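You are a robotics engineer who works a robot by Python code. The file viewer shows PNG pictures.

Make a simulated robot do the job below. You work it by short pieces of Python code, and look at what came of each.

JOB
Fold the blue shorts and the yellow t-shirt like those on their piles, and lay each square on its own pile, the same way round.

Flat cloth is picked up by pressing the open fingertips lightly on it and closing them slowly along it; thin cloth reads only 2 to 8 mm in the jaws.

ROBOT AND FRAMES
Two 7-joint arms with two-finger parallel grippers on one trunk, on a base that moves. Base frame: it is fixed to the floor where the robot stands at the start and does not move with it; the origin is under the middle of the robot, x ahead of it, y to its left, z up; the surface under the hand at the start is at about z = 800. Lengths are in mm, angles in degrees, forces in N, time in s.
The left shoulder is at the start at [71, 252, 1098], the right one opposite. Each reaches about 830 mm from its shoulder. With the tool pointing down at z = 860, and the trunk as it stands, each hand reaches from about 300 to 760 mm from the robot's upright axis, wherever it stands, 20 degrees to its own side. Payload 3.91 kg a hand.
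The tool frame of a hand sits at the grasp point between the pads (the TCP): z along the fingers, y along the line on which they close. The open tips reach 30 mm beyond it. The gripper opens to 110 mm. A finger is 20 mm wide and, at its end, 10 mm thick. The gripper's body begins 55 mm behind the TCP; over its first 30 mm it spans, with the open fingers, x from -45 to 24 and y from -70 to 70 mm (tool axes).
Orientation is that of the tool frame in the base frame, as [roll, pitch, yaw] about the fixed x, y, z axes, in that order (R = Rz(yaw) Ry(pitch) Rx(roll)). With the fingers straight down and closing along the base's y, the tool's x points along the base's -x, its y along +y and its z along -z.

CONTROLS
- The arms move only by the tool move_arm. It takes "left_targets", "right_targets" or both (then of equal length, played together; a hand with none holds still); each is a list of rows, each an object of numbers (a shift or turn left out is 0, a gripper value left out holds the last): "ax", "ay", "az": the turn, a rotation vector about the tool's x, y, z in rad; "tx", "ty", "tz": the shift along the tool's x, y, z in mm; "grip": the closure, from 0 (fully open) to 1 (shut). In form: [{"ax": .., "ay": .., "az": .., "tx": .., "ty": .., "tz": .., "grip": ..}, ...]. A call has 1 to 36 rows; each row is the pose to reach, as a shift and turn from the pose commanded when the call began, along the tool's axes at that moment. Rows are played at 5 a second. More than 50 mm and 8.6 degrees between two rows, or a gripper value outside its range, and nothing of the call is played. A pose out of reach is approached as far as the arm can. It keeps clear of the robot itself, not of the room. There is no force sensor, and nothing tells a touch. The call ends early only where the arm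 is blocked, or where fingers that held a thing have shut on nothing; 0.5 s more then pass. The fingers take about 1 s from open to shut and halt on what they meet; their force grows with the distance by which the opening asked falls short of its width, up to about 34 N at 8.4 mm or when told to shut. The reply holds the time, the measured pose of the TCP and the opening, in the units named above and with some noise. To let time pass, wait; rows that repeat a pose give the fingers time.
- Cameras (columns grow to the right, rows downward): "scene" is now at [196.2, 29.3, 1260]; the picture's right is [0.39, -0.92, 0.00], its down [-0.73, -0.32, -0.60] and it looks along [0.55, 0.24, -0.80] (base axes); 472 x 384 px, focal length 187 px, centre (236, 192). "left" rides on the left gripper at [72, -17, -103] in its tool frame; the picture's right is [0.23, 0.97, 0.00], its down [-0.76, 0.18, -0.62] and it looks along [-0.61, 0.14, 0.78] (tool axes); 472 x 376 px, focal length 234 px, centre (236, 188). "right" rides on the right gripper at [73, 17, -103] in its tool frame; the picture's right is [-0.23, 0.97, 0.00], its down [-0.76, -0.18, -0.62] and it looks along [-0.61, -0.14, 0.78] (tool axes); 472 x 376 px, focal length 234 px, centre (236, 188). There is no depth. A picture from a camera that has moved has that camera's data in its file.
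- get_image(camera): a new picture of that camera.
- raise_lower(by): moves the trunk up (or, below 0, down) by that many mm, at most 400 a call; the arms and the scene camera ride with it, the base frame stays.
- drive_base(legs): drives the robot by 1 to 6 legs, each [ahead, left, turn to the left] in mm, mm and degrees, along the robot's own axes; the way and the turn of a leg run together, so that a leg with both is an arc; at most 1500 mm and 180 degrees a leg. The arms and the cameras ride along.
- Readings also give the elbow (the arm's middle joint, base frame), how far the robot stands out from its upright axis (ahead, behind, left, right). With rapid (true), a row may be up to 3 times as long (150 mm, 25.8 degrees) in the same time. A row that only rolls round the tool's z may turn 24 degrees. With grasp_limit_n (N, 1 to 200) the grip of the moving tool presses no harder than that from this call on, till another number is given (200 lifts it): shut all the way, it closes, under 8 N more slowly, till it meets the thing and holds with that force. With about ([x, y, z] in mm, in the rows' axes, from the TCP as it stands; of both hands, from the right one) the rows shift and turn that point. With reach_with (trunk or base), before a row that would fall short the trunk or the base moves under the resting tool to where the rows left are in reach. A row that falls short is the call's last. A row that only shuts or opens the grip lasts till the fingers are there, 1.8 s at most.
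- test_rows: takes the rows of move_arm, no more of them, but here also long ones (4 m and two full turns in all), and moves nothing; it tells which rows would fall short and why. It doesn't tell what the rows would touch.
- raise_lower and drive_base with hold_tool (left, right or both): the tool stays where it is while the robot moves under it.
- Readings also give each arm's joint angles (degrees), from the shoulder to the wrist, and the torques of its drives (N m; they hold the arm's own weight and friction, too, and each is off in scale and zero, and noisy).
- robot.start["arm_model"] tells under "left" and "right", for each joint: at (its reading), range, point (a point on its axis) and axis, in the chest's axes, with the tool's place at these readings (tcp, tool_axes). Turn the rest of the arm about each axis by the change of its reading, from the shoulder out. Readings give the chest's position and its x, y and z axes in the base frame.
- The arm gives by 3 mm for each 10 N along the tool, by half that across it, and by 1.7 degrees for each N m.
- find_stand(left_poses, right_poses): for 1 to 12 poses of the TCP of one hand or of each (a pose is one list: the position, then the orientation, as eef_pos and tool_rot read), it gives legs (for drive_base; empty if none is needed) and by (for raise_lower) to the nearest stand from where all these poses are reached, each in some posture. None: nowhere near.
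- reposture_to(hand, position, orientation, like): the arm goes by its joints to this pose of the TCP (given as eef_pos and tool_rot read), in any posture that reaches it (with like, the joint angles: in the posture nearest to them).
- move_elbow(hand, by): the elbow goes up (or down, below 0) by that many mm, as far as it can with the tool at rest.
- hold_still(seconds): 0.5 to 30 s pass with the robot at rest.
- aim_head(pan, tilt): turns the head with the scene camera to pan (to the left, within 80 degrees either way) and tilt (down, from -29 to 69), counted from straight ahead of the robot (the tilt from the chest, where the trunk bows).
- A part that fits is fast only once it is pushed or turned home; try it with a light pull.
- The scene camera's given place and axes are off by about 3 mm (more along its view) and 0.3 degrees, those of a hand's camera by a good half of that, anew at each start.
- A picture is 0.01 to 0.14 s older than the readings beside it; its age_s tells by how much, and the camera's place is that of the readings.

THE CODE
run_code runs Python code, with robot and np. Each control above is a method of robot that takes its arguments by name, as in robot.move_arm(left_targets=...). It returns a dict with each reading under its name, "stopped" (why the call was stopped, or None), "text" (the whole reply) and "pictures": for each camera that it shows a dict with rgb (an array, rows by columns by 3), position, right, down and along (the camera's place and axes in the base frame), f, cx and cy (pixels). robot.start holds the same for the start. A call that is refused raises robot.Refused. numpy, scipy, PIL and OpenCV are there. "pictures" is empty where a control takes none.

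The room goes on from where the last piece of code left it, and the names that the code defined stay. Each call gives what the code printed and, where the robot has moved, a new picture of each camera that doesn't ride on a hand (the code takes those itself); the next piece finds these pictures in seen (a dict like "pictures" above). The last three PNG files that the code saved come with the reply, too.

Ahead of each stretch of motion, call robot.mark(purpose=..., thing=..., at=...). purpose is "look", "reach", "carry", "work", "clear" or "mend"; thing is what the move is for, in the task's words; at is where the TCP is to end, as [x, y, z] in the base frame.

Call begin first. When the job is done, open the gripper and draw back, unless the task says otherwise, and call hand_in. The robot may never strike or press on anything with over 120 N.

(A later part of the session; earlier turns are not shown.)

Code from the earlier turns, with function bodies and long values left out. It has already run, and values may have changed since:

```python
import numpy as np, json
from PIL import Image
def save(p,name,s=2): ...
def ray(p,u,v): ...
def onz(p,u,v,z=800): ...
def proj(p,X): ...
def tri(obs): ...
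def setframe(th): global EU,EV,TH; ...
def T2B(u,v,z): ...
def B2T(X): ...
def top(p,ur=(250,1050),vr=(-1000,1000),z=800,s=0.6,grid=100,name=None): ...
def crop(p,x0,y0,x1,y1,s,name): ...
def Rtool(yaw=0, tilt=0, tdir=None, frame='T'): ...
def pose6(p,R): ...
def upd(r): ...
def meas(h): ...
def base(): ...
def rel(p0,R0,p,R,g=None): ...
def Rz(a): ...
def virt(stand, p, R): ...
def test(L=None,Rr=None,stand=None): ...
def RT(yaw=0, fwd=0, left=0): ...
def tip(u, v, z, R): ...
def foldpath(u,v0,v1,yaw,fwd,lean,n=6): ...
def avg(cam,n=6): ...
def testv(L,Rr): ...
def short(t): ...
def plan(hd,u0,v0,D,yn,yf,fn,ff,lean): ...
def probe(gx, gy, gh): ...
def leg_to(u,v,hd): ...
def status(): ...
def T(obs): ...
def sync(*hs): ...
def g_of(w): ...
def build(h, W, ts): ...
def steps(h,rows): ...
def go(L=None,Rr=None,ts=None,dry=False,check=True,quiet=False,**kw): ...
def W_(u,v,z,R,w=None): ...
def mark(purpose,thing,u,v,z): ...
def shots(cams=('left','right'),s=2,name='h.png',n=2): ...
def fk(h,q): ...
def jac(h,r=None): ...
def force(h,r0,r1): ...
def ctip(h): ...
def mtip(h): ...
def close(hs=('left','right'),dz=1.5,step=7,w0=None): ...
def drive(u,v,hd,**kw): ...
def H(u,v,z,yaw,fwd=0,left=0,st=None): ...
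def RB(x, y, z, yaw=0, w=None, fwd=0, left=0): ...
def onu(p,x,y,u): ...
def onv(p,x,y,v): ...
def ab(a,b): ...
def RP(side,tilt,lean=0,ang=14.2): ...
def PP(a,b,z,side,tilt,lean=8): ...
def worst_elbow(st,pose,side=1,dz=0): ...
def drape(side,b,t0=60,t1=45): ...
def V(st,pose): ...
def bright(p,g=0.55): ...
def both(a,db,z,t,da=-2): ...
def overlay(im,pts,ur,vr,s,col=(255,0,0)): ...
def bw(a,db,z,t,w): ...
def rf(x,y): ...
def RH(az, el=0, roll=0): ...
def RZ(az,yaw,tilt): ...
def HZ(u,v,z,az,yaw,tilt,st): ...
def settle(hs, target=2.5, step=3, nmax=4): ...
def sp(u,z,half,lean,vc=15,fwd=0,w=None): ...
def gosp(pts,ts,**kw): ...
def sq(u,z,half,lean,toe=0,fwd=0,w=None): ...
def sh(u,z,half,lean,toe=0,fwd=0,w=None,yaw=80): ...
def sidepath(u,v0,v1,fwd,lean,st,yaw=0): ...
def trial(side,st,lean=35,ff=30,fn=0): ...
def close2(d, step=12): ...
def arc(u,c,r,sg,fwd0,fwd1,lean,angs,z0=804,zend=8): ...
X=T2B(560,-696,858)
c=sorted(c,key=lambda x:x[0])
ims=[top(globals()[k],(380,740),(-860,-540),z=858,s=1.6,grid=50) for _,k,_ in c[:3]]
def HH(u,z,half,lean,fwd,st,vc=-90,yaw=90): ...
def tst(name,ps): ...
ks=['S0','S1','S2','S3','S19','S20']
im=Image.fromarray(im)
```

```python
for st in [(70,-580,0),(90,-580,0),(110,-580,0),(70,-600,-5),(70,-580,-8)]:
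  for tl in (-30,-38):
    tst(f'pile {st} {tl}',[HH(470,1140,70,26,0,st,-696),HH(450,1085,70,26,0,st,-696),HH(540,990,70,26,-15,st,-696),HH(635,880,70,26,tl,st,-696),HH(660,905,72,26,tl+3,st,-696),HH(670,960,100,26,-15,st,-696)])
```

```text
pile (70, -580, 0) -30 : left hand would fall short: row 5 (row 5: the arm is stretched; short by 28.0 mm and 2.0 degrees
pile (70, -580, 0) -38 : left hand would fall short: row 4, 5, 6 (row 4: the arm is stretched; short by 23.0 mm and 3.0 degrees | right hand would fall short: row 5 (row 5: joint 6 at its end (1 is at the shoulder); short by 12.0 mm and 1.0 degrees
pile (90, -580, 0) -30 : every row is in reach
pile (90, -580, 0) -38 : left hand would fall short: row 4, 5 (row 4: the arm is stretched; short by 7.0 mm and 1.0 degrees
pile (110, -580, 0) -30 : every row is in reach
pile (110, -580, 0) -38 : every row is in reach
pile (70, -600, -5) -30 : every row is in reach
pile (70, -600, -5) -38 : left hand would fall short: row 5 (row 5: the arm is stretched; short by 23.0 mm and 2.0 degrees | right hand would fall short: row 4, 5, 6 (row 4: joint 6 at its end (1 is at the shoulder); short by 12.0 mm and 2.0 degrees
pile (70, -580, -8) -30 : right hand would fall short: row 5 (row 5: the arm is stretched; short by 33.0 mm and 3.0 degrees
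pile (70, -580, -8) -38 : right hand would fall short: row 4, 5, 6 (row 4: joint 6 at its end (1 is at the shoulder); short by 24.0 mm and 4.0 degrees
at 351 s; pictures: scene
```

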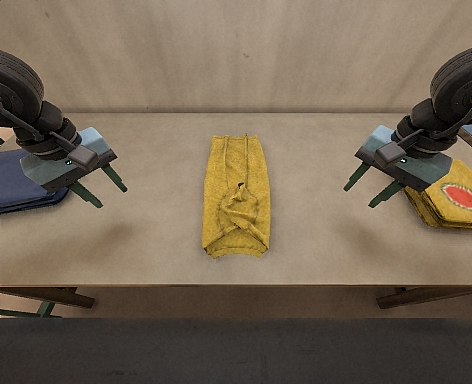

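```python
def P2(u,z,half,lean=26,fwd=0,w=None,vc=-90,yaw=90,du=0):
    return W_(u+du,vc+half,z,RT(yaw,fwd,-lean),w),W_(u-du,vc-half,z,RT(-yaw,fwd,lean),w)
mark('reach','yellow t-shirt',835,-90,835)
drive(170,-90,0)
gosp([P2(760,900,140,18,0,48,yaw=72),P2(835,850,64,26,0,50)],[6,11])
ps=shots(('left','right'),2,'h.png',4); L26,R23=ps
S53=avg('scene',4)
a=[top(q,(720,920),(-230,50),z=806,s=2.2,grid=50) for q in (L26,S53,R23)]
Image.fromarray(np.hstack(a)).save('t.png')
```

```text
t 352.5 stopped None base [165.  -92.3] -0.3 trunk [-360.0, 155.0]
left tip [606.4 168.2 939.1] z-axis [ 0.   -0.09 -1.  ] y-axis [-0.71  0.71 -0.06] w 43.2 q [119.8, 60.3, -78.0, 119.5, -81.9, 96.0, -74.7] elbow [ 430.  433. 1101.]
right tip [ 603.2 -350.9  939.5] z-axis [ 0.    0.09 -1.  ] y-axis [0.71 0.7  0.06] w 44.2 q [131.1, 60.2, -91.4, 119.6, -78.7, 89.9, -75.3] elbow [ 420. -619. 1131.]
rows 11
t 355.8 stopped None base [165.4 -92.3] -0.3 trunk [-360.0, 155.0]
left tip [834.2 -26.  850.9] z-axis [ 0.   -0.44 -0.9 ] y-axis [-1.  0. -0.] w 49.2 q [109.4, 15.0, -76.1, 49.9, -83.0, 77.6, -58.5] elbow [ 562.  217. 1046.]
right tip [ 834.6 -155.2  850.9] z-axis [-0.    0.44 -0.9 ] y-axis [ 1. -0. -0.] w 50.1 q [114.1, 13.7, -87.5, 47.5, -72.5, 73.4, -60.5] elbow [ 562. -394. 1067.]
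at 356 s; pictures: scene, h.png, t.png
```

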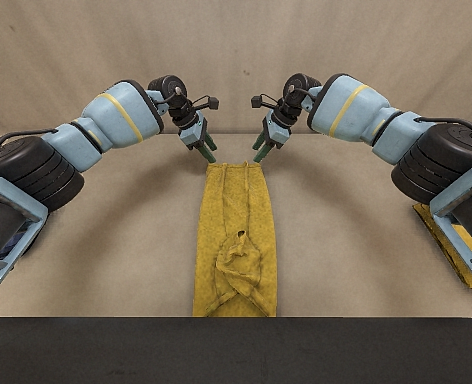

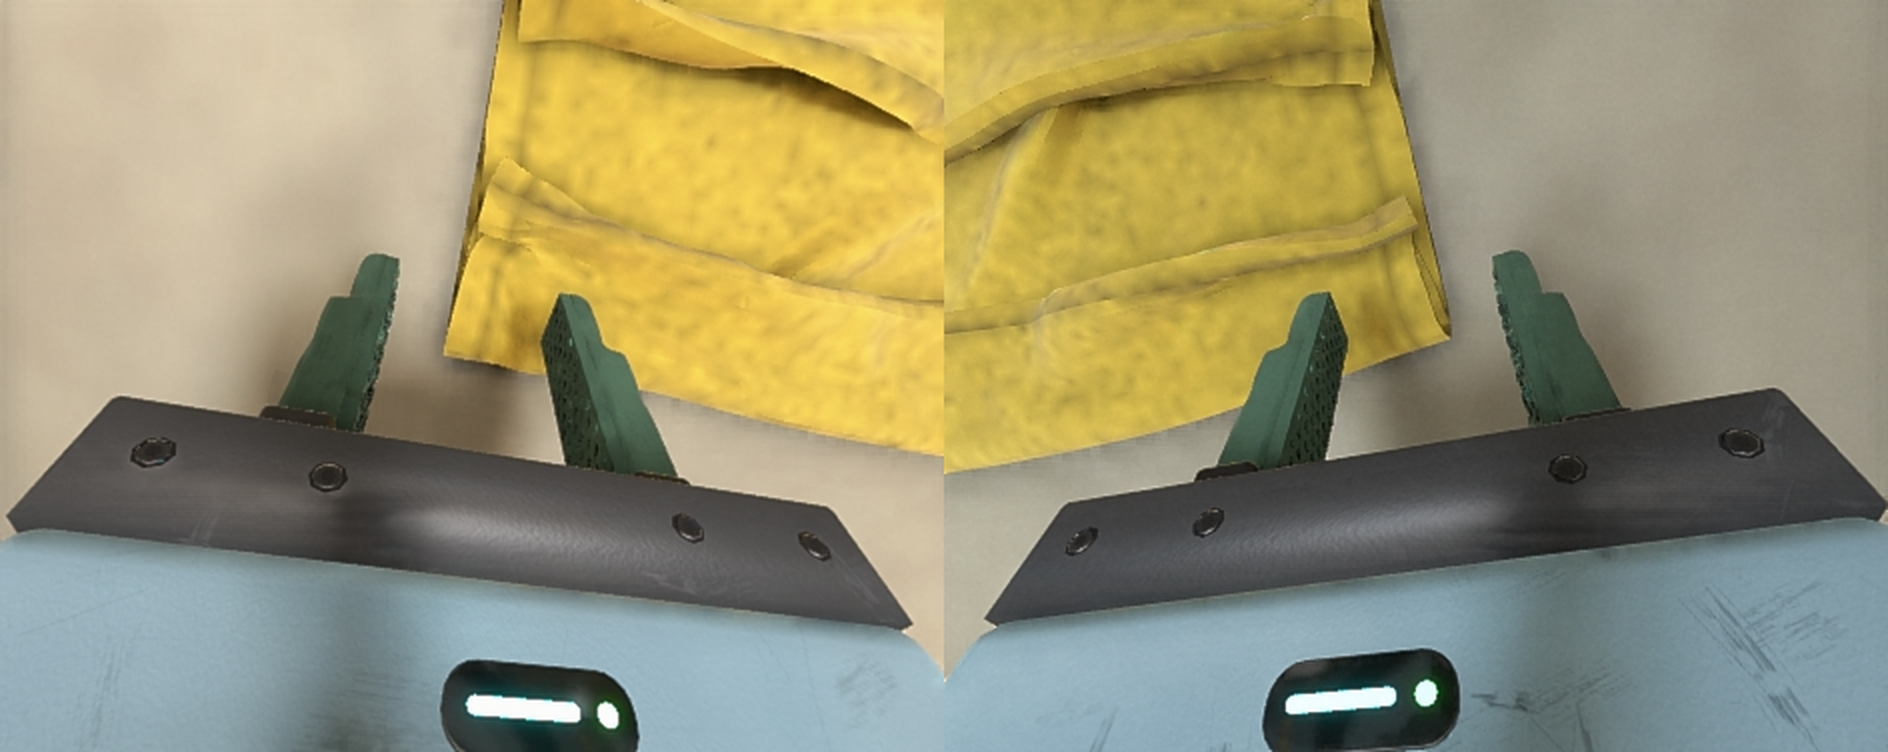

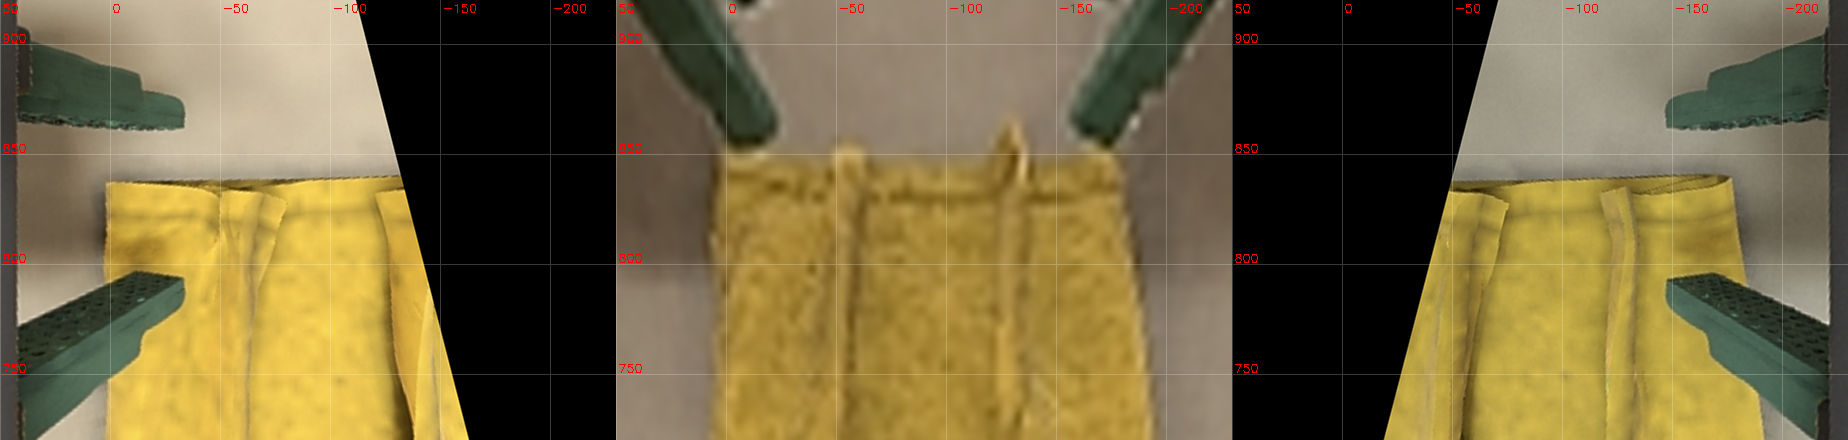

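```python
mark('reach','yellow t-shirt hem',827,-89,835)
gosp([P2(827,807,62,26,0,50,vc=-89)],[3],quiet=True)
settle(('left','right'))
r=close2({'left':(-8,0,1.5),'right':(-8,0,1.5)},step=8)
ps=shots(('left','right'),2,'h.png',3)
```

```text
{'left': (np.float64(807.0), np.float64(2.6)), 'right': (np.float64(807.0), np.float64(0.5))}
{'left': (np.float64(807.0), np.float64(2.6)), 'right': (np.float64(804.0), np.float64(2.2))}
t 360.1 stopped None base [165.4 -92.3] -0.3 trunk [-360.0, 155.0]
left tip [818.4 -28.4 809.6] z-axis [ 0.   -0.44 -0.9 ] y-axis [-1.  0. -0.] w 3.5 q [105.1, 17.2, -77.1, 54.9, -84.6, 73.5, -56.9] elbow [ 555.  229. 1022.]
right tip [ 819.  -152.1  806.5] z-axis [-0.    0.44 -0.9 ] y-axis [ 1. -0. -0.] w 3.0 q [109.9, 15.8, -88.5, 52.5, -74.4, 68.5, -58.8] elbow [ 557. -408. 1043.]
at 360 s; pictures: scene, h.png
```

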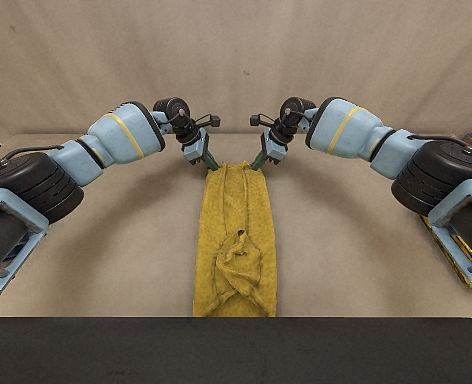

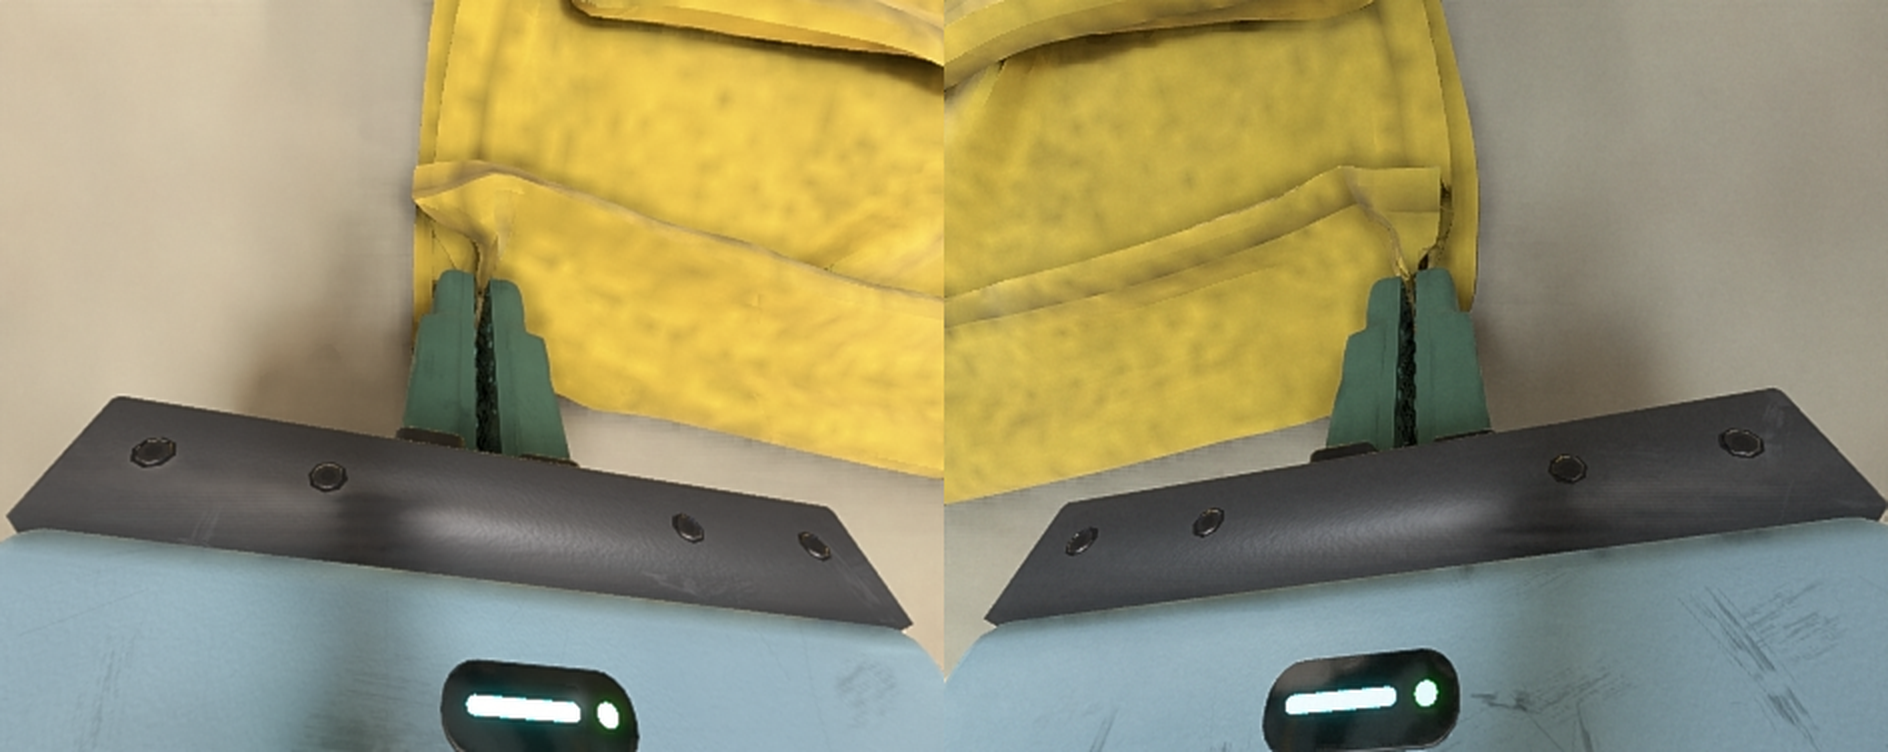

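```python
mark('mend','yellow t-shirt hem',808,-89,835)
gosp([P2(816,815,62,26,0,30,vc=-89),P2(808,815,63,26,0,42,vc=-89)],[2,4],quiet=True)
ps=shots(('left','right'),2,'h0.png',3)
a=[top(q,(740,880),(-230,50),z=806,s=2.6,grid=20) for q in ps]
Image.fromarray(np.hstack(a)).save('t.png');status()
```

```text
t 361.9 stopped None base [165.4 -92.3] -0.3 trunk [-360.0, 155.0]
left tip [807.4 -26.9 815.5] z-axis [ 0.   -0.44 -0.9 ] y-axis [-1.  0. -0.] w 41.4 q [105.2, 19.6, -77.3, 60.3, -85.1, 73.4, -53.7] elbow [ 552.  243. 1023.]
right tip [ 807.7 -152.9  815.6] z-axis [-0.    0.44 -0.9 ] y-axis [ 1. -0. -0.] w 42.1 q [110.9, 18.3, -88.9, 58.3, -75.2, 68.4, -55.1] elbow [ 555. -422. 1049.]
at 362 s; pictures: scene, h0.png, t.png
```

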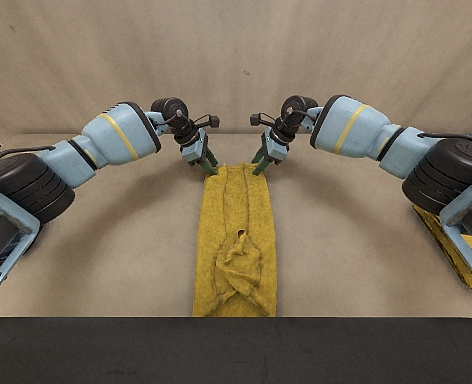

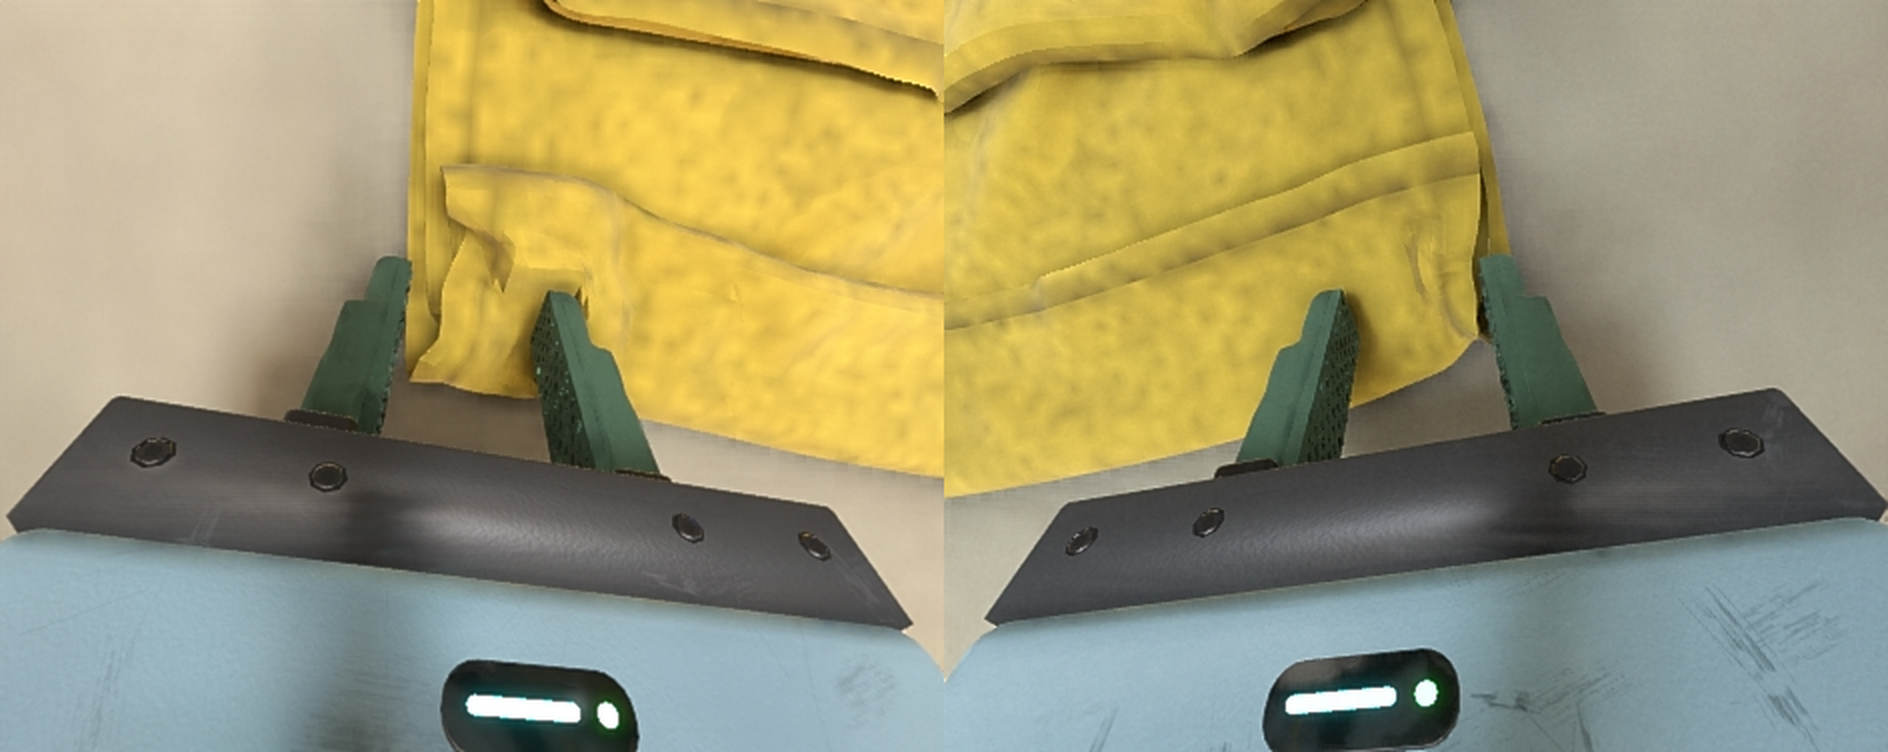

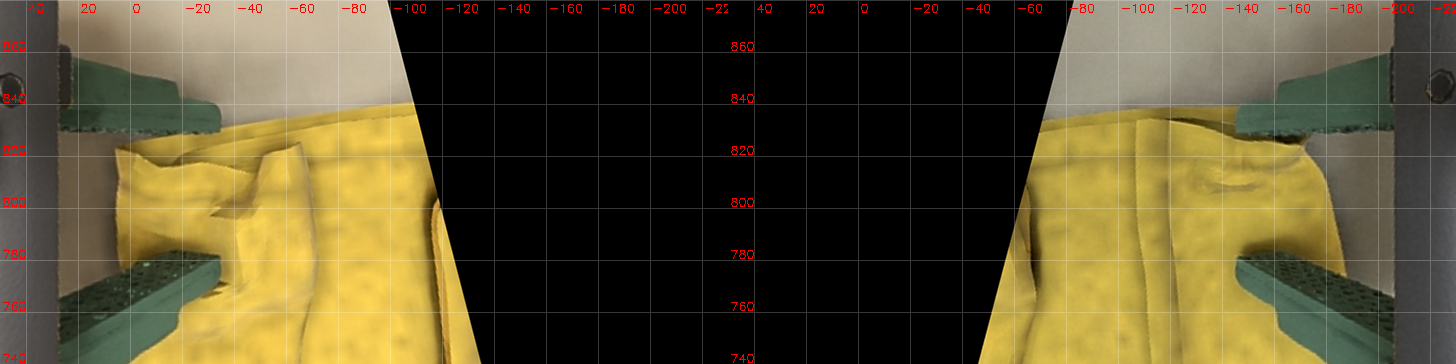

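```python
q=avg('left',8)
c=q['rgb'][60:220,160:350]
Image.fromarray(c).resize((190*6,160*6),Image.LANCZOS).save('c.png')
q=avg('scene',8)
c=q['rgb'][130:220,180:300]
Image.fromarray(c).resize((120*9,90*9),Image.LANCZOS).save('c2.png')
```

```text
at 362 s; pictures: c.png, c2.png
```

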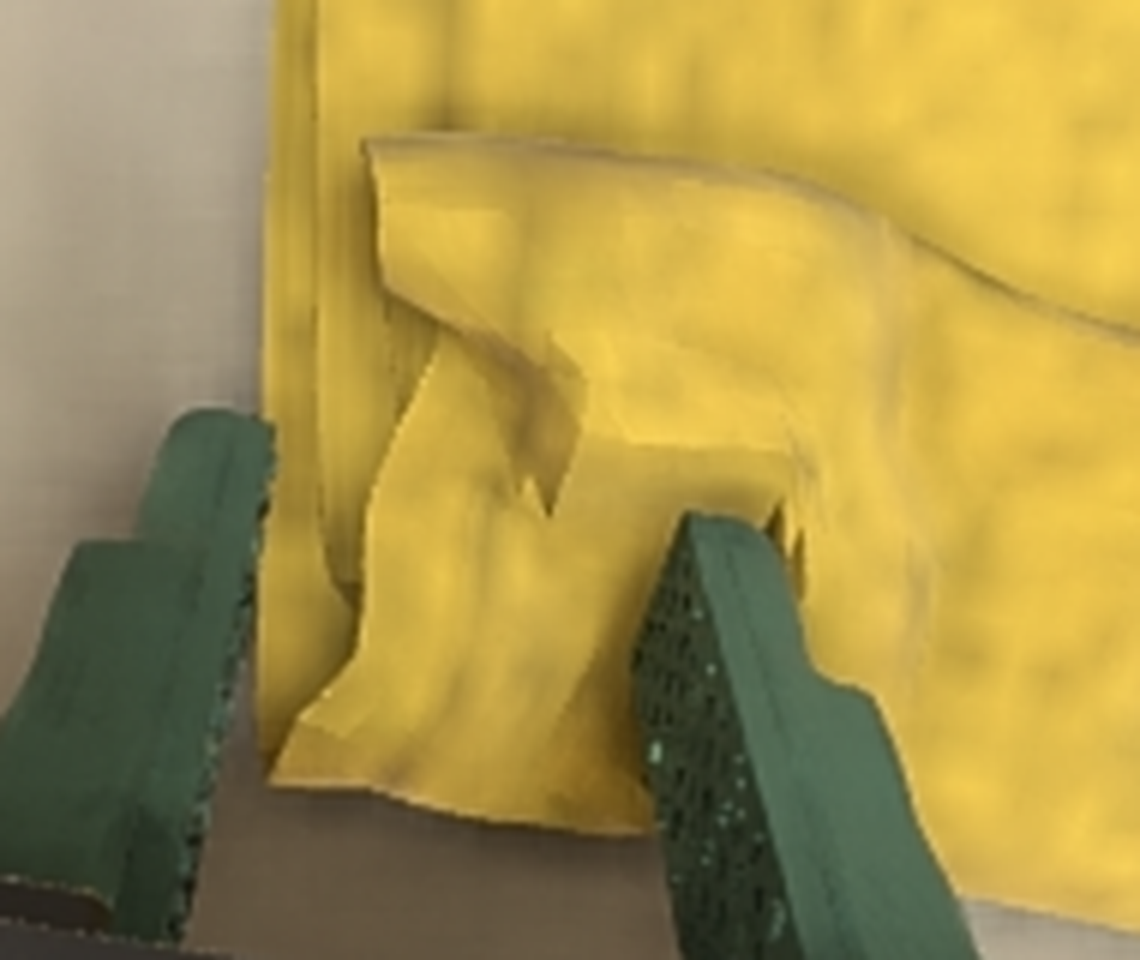

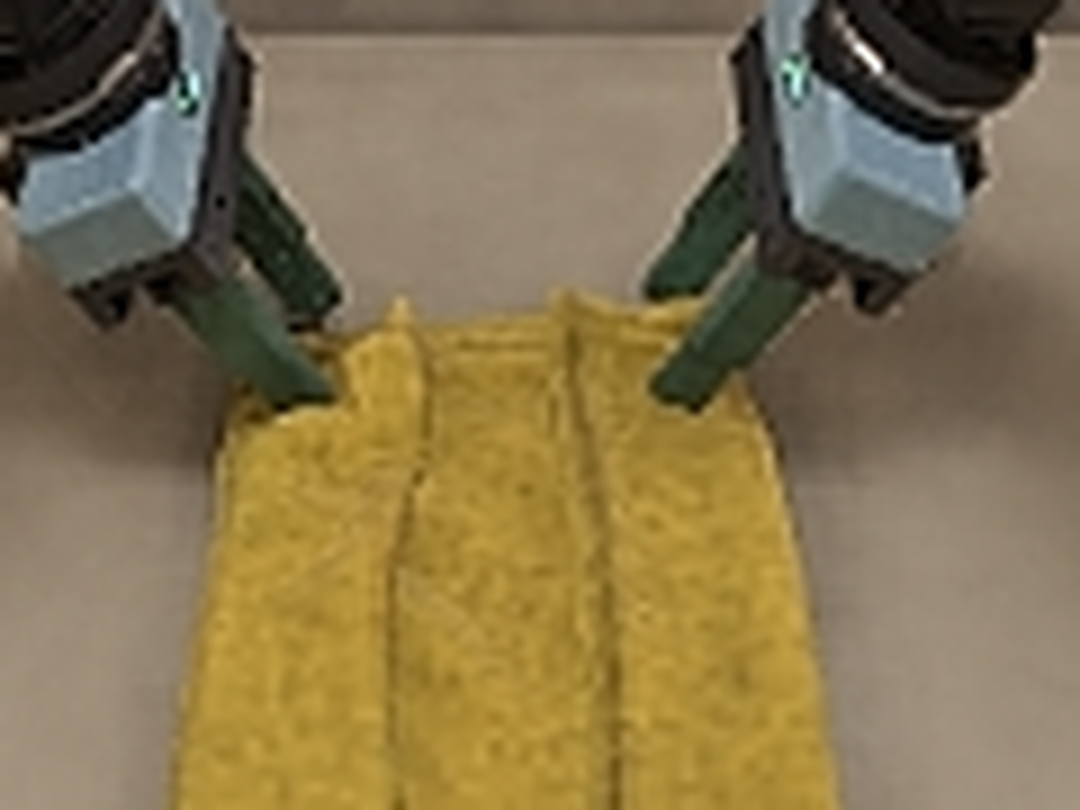

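```python
mark('reach','yellow t-shirt hem',800,-89,832)
go([W_(797,-27,811,RT(90,0,-26)),W_(796,-27,805.5,RT(90,0,-26))],[W_(804,-152,810,RT(-90,0,26)),W_(803,-152,802.5,RT(-90,0,26))],[2,4],quiet=True)
settle(('left','right'),target=3.8)
r=close2({'left':(0,0,0),'right':(0,0,0)},step=6)
ps=shots(('left','right'),2,'h.png',3)
```

```text
{'left': (np.float64(805.5), np.float64(4.2)), 'right': (np.float64(802.5), np.float64(3.3))}
t 366.4 stopped None base [165.4 -92.3] -0.3 trunk [-360.0, 155.0]
left tip [795.2 -27.8 809.7] z-axis [ 0.   -0.44 -0.9 ] y-axis [-1.  0. -0.] w 3.9 q [105.6, 21.9, -79.6, 65.1, -84.2, 71.3, -51.0] elbow [ 550.  255. 1021.]
right tip [ 802.8 -152.3  805.9] z-axis [ 0.    0.44 -0.9 ] y-axis [ 1. -0.  0.] w 6.9 q [111.2, 19.3, -90.8, 60.2, -74.0, 66.2, -54.9] elbow [ 554. -427. 1045.]
at 368 s; pictures: scene, h.png
```

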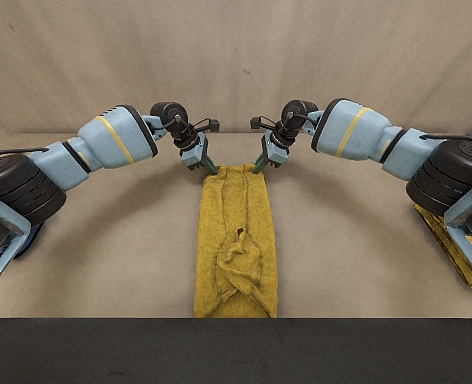

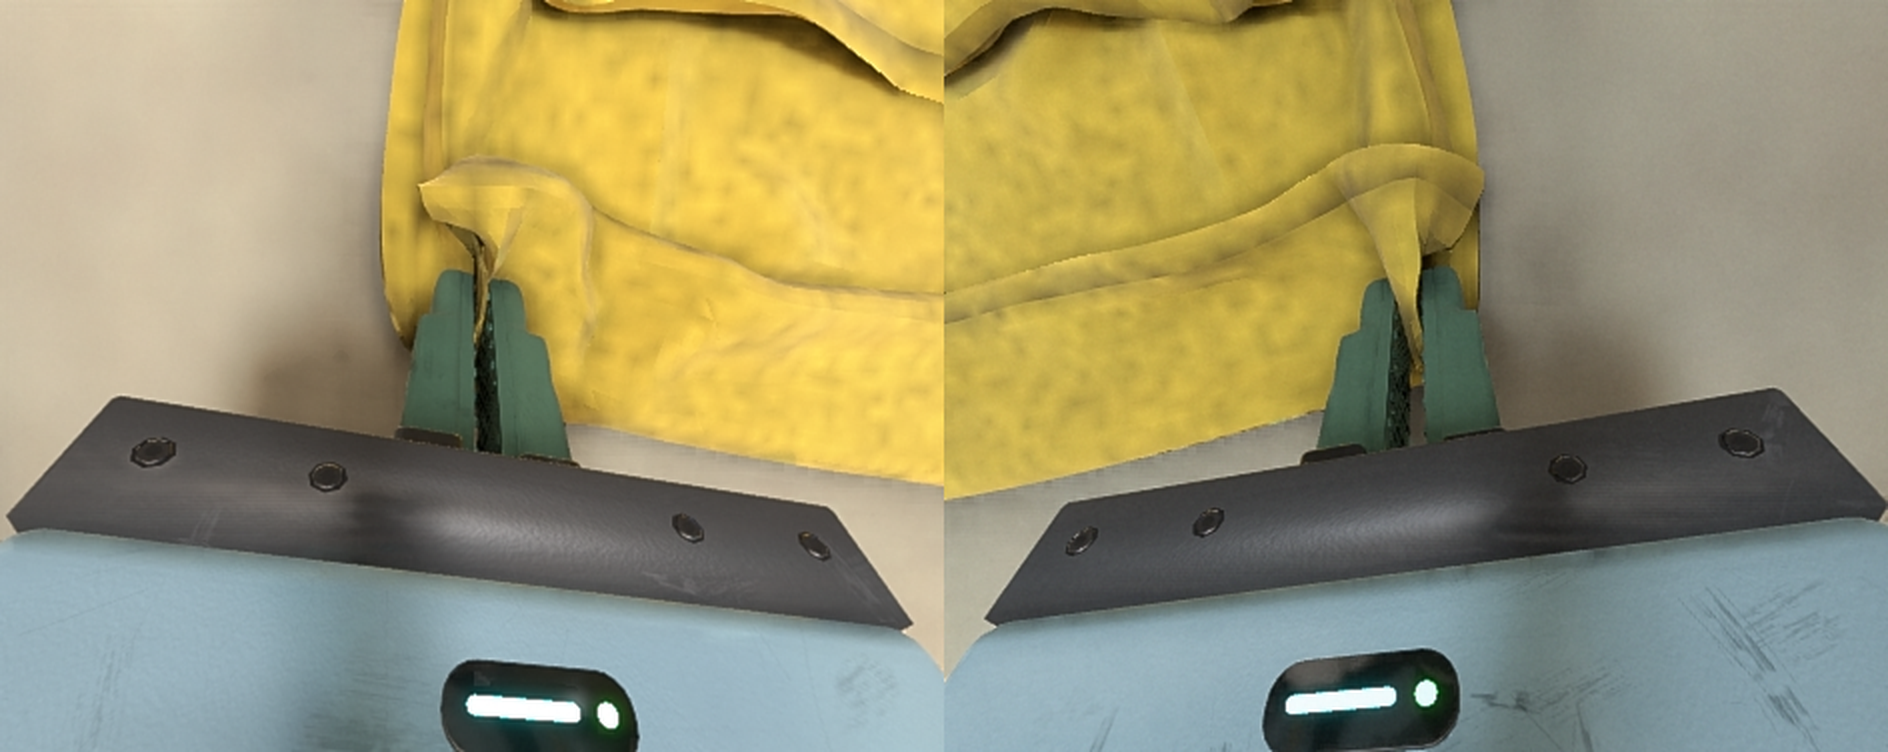

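```python
mark('work','yellow t-shirt',770,-89,905)
gosp([P2(793,835,64,26,0,None,vc=-89.5,du=-3),P2(775,880,65,26,4,None,vc=-89.5,du=-3)],[3,6])
ps=shots(('left','right'),2,'h.png',3)
q=avg('scene',6)
c=q['rgb'][100:320,160:320]
Image.fromarray(c).resize((160*5,220*5),Image.LANCZOS).save('c2.png')
```

```text
rows 6
t 369.7 stopped None base [165.4 -92.3] -0.3 trunk [-360.0, 155.0]
left tip [770.8 -24.5 881.2] z-axis [ 0.07 -0.44 -0.9 ] y-axis [-1.   -0.03 -0.06] w 3.7 q [110.8, 28.5, -78.1, 80.7, -85.9, 73.3, -39.2] elbow [ 542.  291. 1052.]
right tip [ 777.5 -155.1  880.2] z-axis [ 0.07  0.44 -0.9 ] y-axis [ 1.   -0.03  0.06] w 6.7 q [118.2, 26.9, -90.0, 77.6, -77.0, 66.4, -41.9] elbow [ 544. -470. 1085.]
at 370 s; pictures: scene, h.png, c2.png
```

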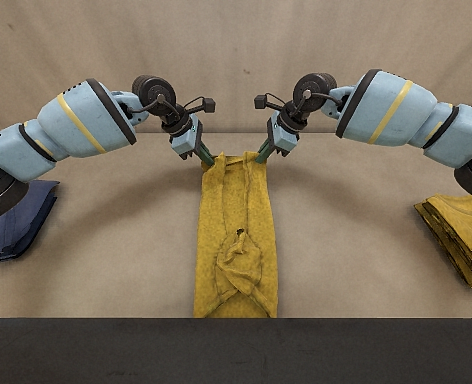

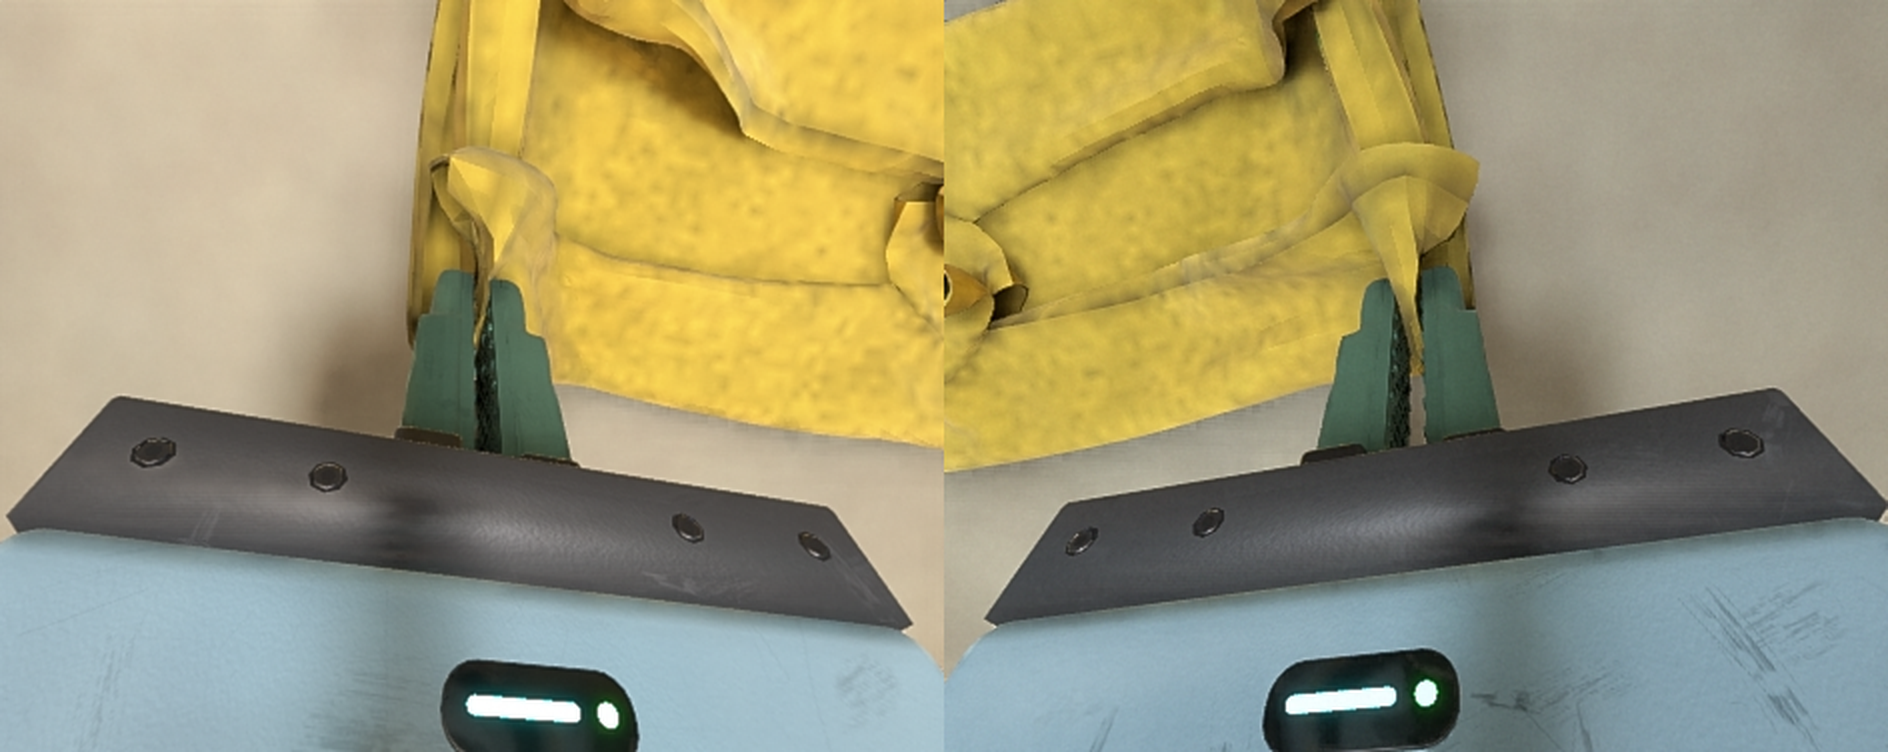

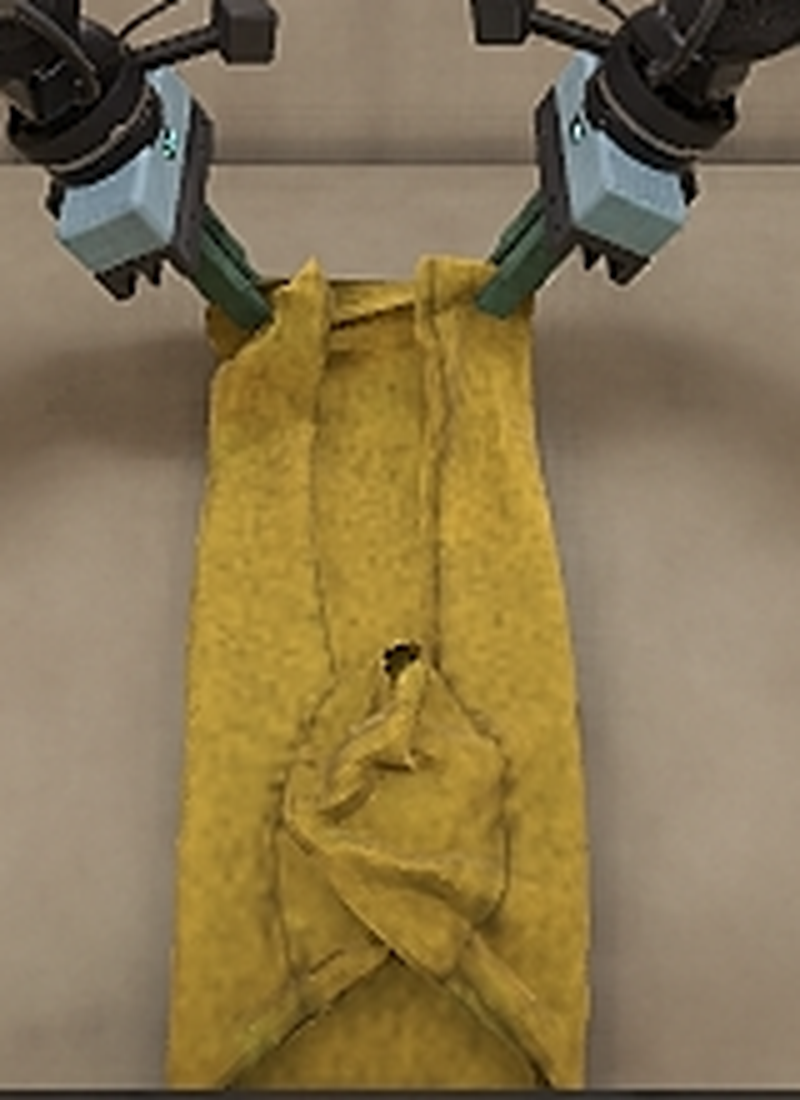

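```python
mark('work','yellow t-shirt',480,-90,965)
gosp([P2(728,938,65,26,14,None,vc=-89.5,du=-3)],[4],quiet=True)
drive(-80,-91,0)
ps=shots(('left','right'),2,'h.png',3)
q=avg('scene',6)
c=q['rgb'][80:320,140:340]
Image.fromarray(c).resize((200*5,240*5),Image.LANCZOS).save('c2.png')
top(q,(300,750),(-300,120),z=806,s=2,grid=50,name='t.png');
```

```text
t 373.4 stopped None base [-75.5 -88.5] 0.5 trunk [-360.0, 154.0]
left tip [480.2 -19.7 939.1] z-axis [ 0.24 -0.42 -0.87] y-axis [-0.97 -0.11 -0.21] w 3.7 q [115.6, 36.6, -78.3, 103.1, -94.3, 70.6, -20.3] elbow [ 276.  338. 1080.]
right tip [ 488.4 -150.1  938.8] z-axis [ 0.24  0.43 -0.87] y-axis [ 0.97 -0.1   0.22] w 6.7 q [126.2, 35.7, -92.3, 100.8, -87.1, 61.0, -21.5] elbow [ 281. -511. 1126.]
at 374 s; pictures: scene, h.png, c2.png, t.png
```

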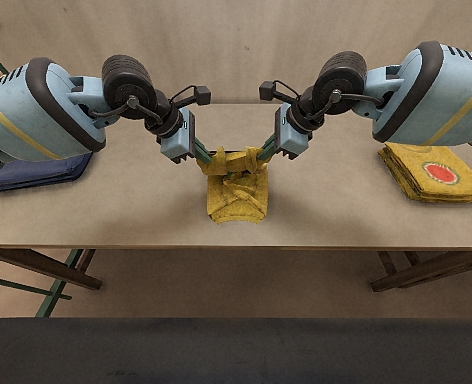

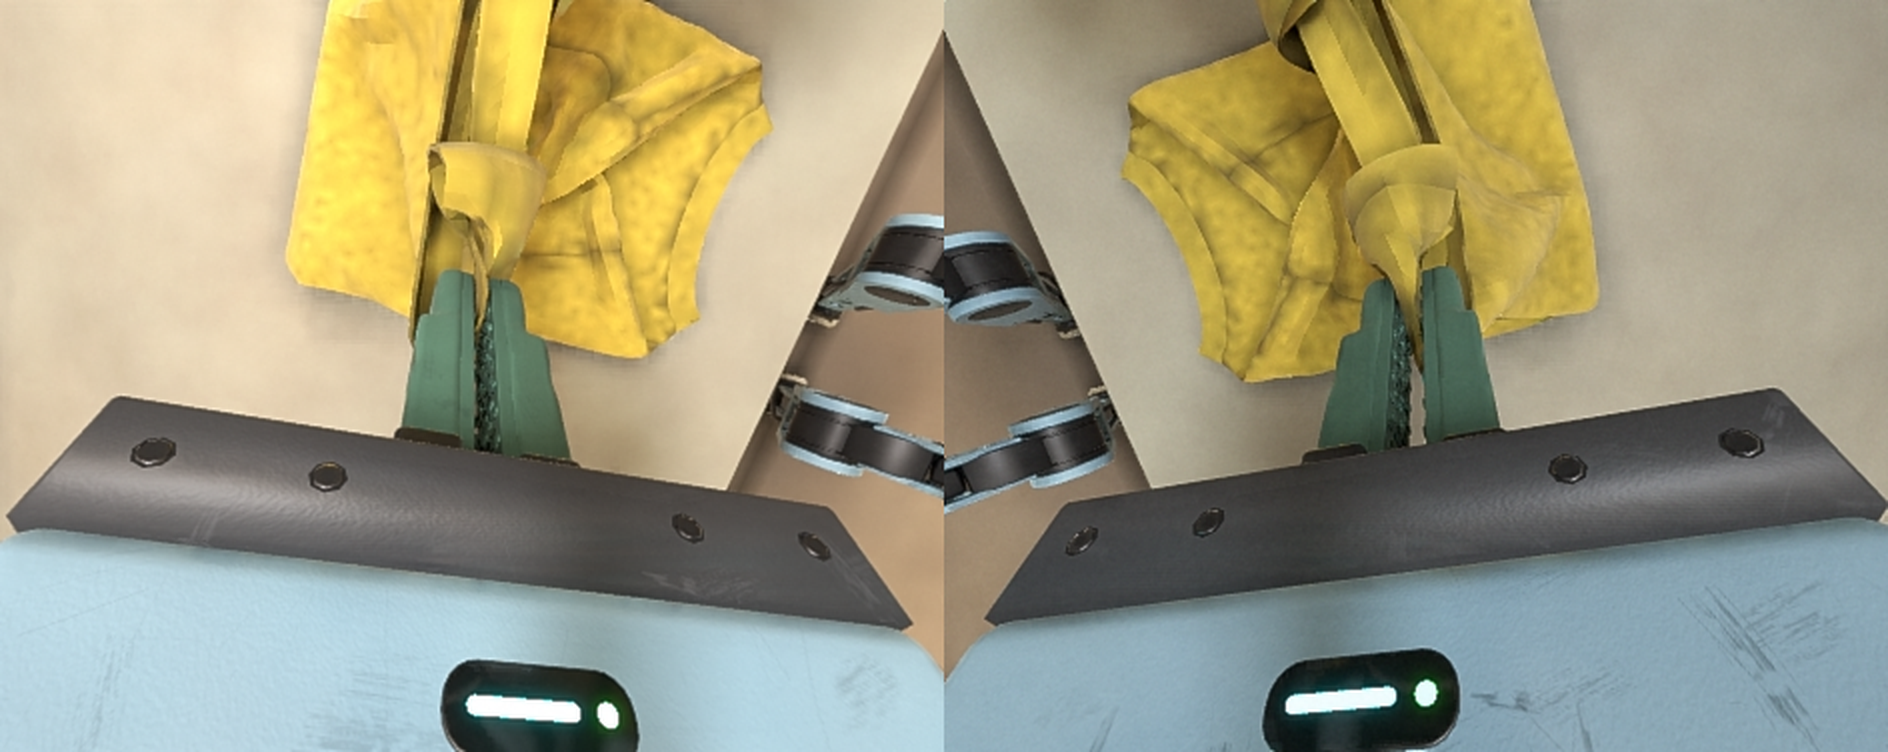

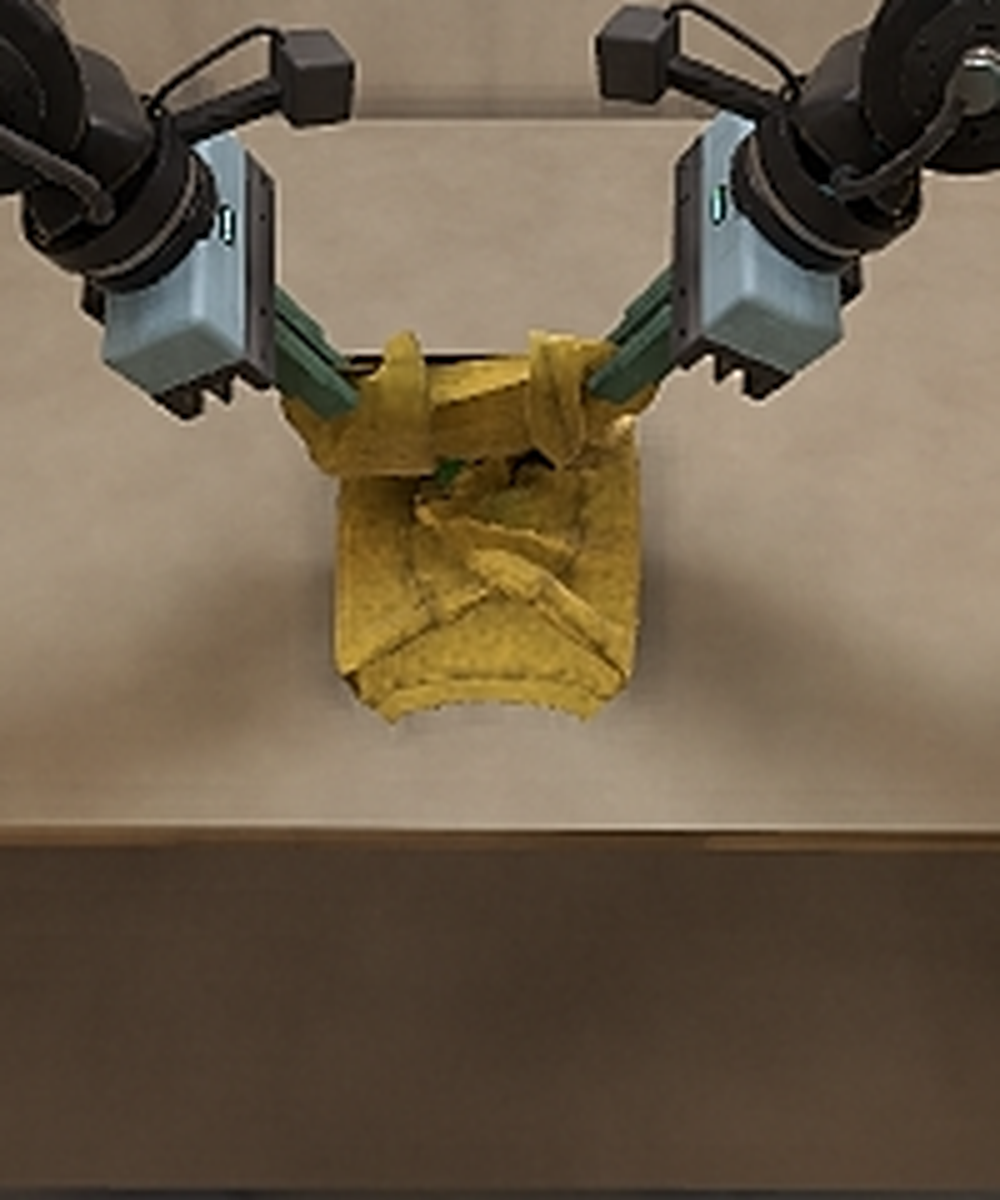

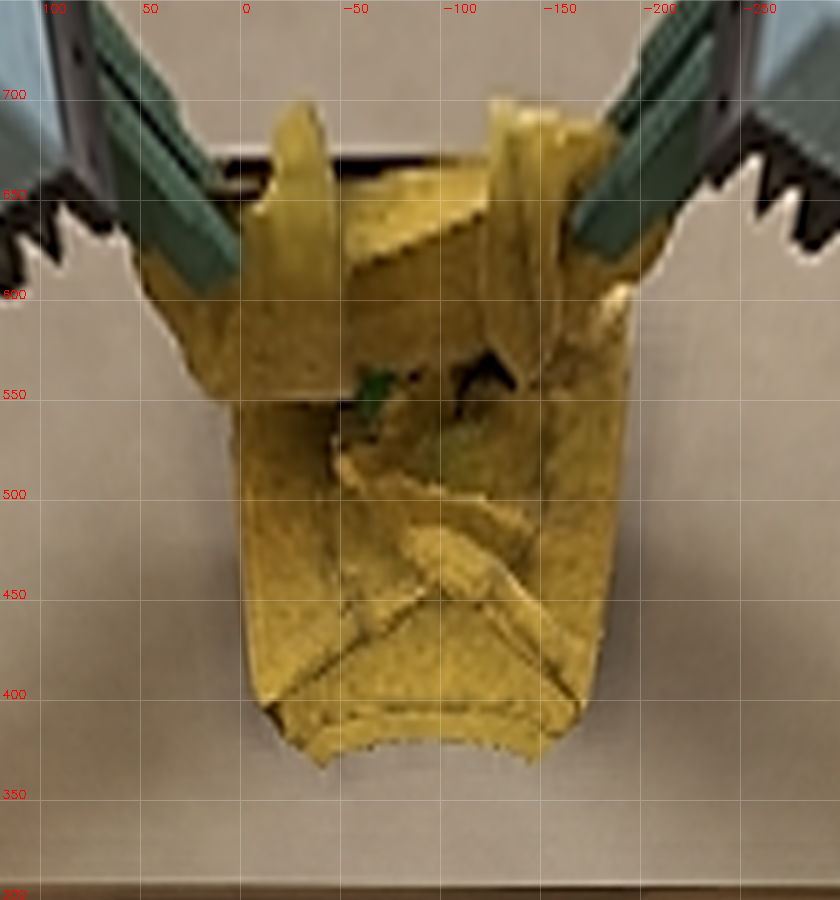

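```python
mark('work','yellow t-shirt',425,-92,850)
gosp([P2(455,890,66,26,28,None,vc=-91,du=-2),P2(440,828,67,26,40,None,vc=-92,du=-1)],[4,9])
ps=shots(('left','right'),2,'h.png',3)
q=avg('scene',6)
c=q['rgb'][100:280,140:340]
Image.fromarray(c).resize((200*5,180*5),Image.LANCZOS).save('c2.png')
top(q,(300,750),(-300,120),z=812,s=2,grid=50,name='t.png');
```

```text
rows 9
t 376.3 stopped None base [-75.9 -88.5] 0.5 trunk [-360.0, 154.0]
left tip [440.1 -24.6 827.6] z-axis [ 0.64 -0.34 -0.69] y-axis [-0.77 -0.28 -0.58] w 3.7 q [97.9, 39.9, -88.8, 125.4, -153.2, 66.6, 14.4] elbow [246. 353. 994.]
right tip [ 441.  -158.5  827.7] z-axis [ 0.64  0.34 -0.69] y-axis [ 0.77 -0.28  0.57] w 6.2 q [109.6, 40.2, -101.7, 125.7, -153.1, 61.4, 23.5] elbow [ 261. -534. 1042.]
at 377 s; pictures: scene, h.png, c2.png, t.png
```

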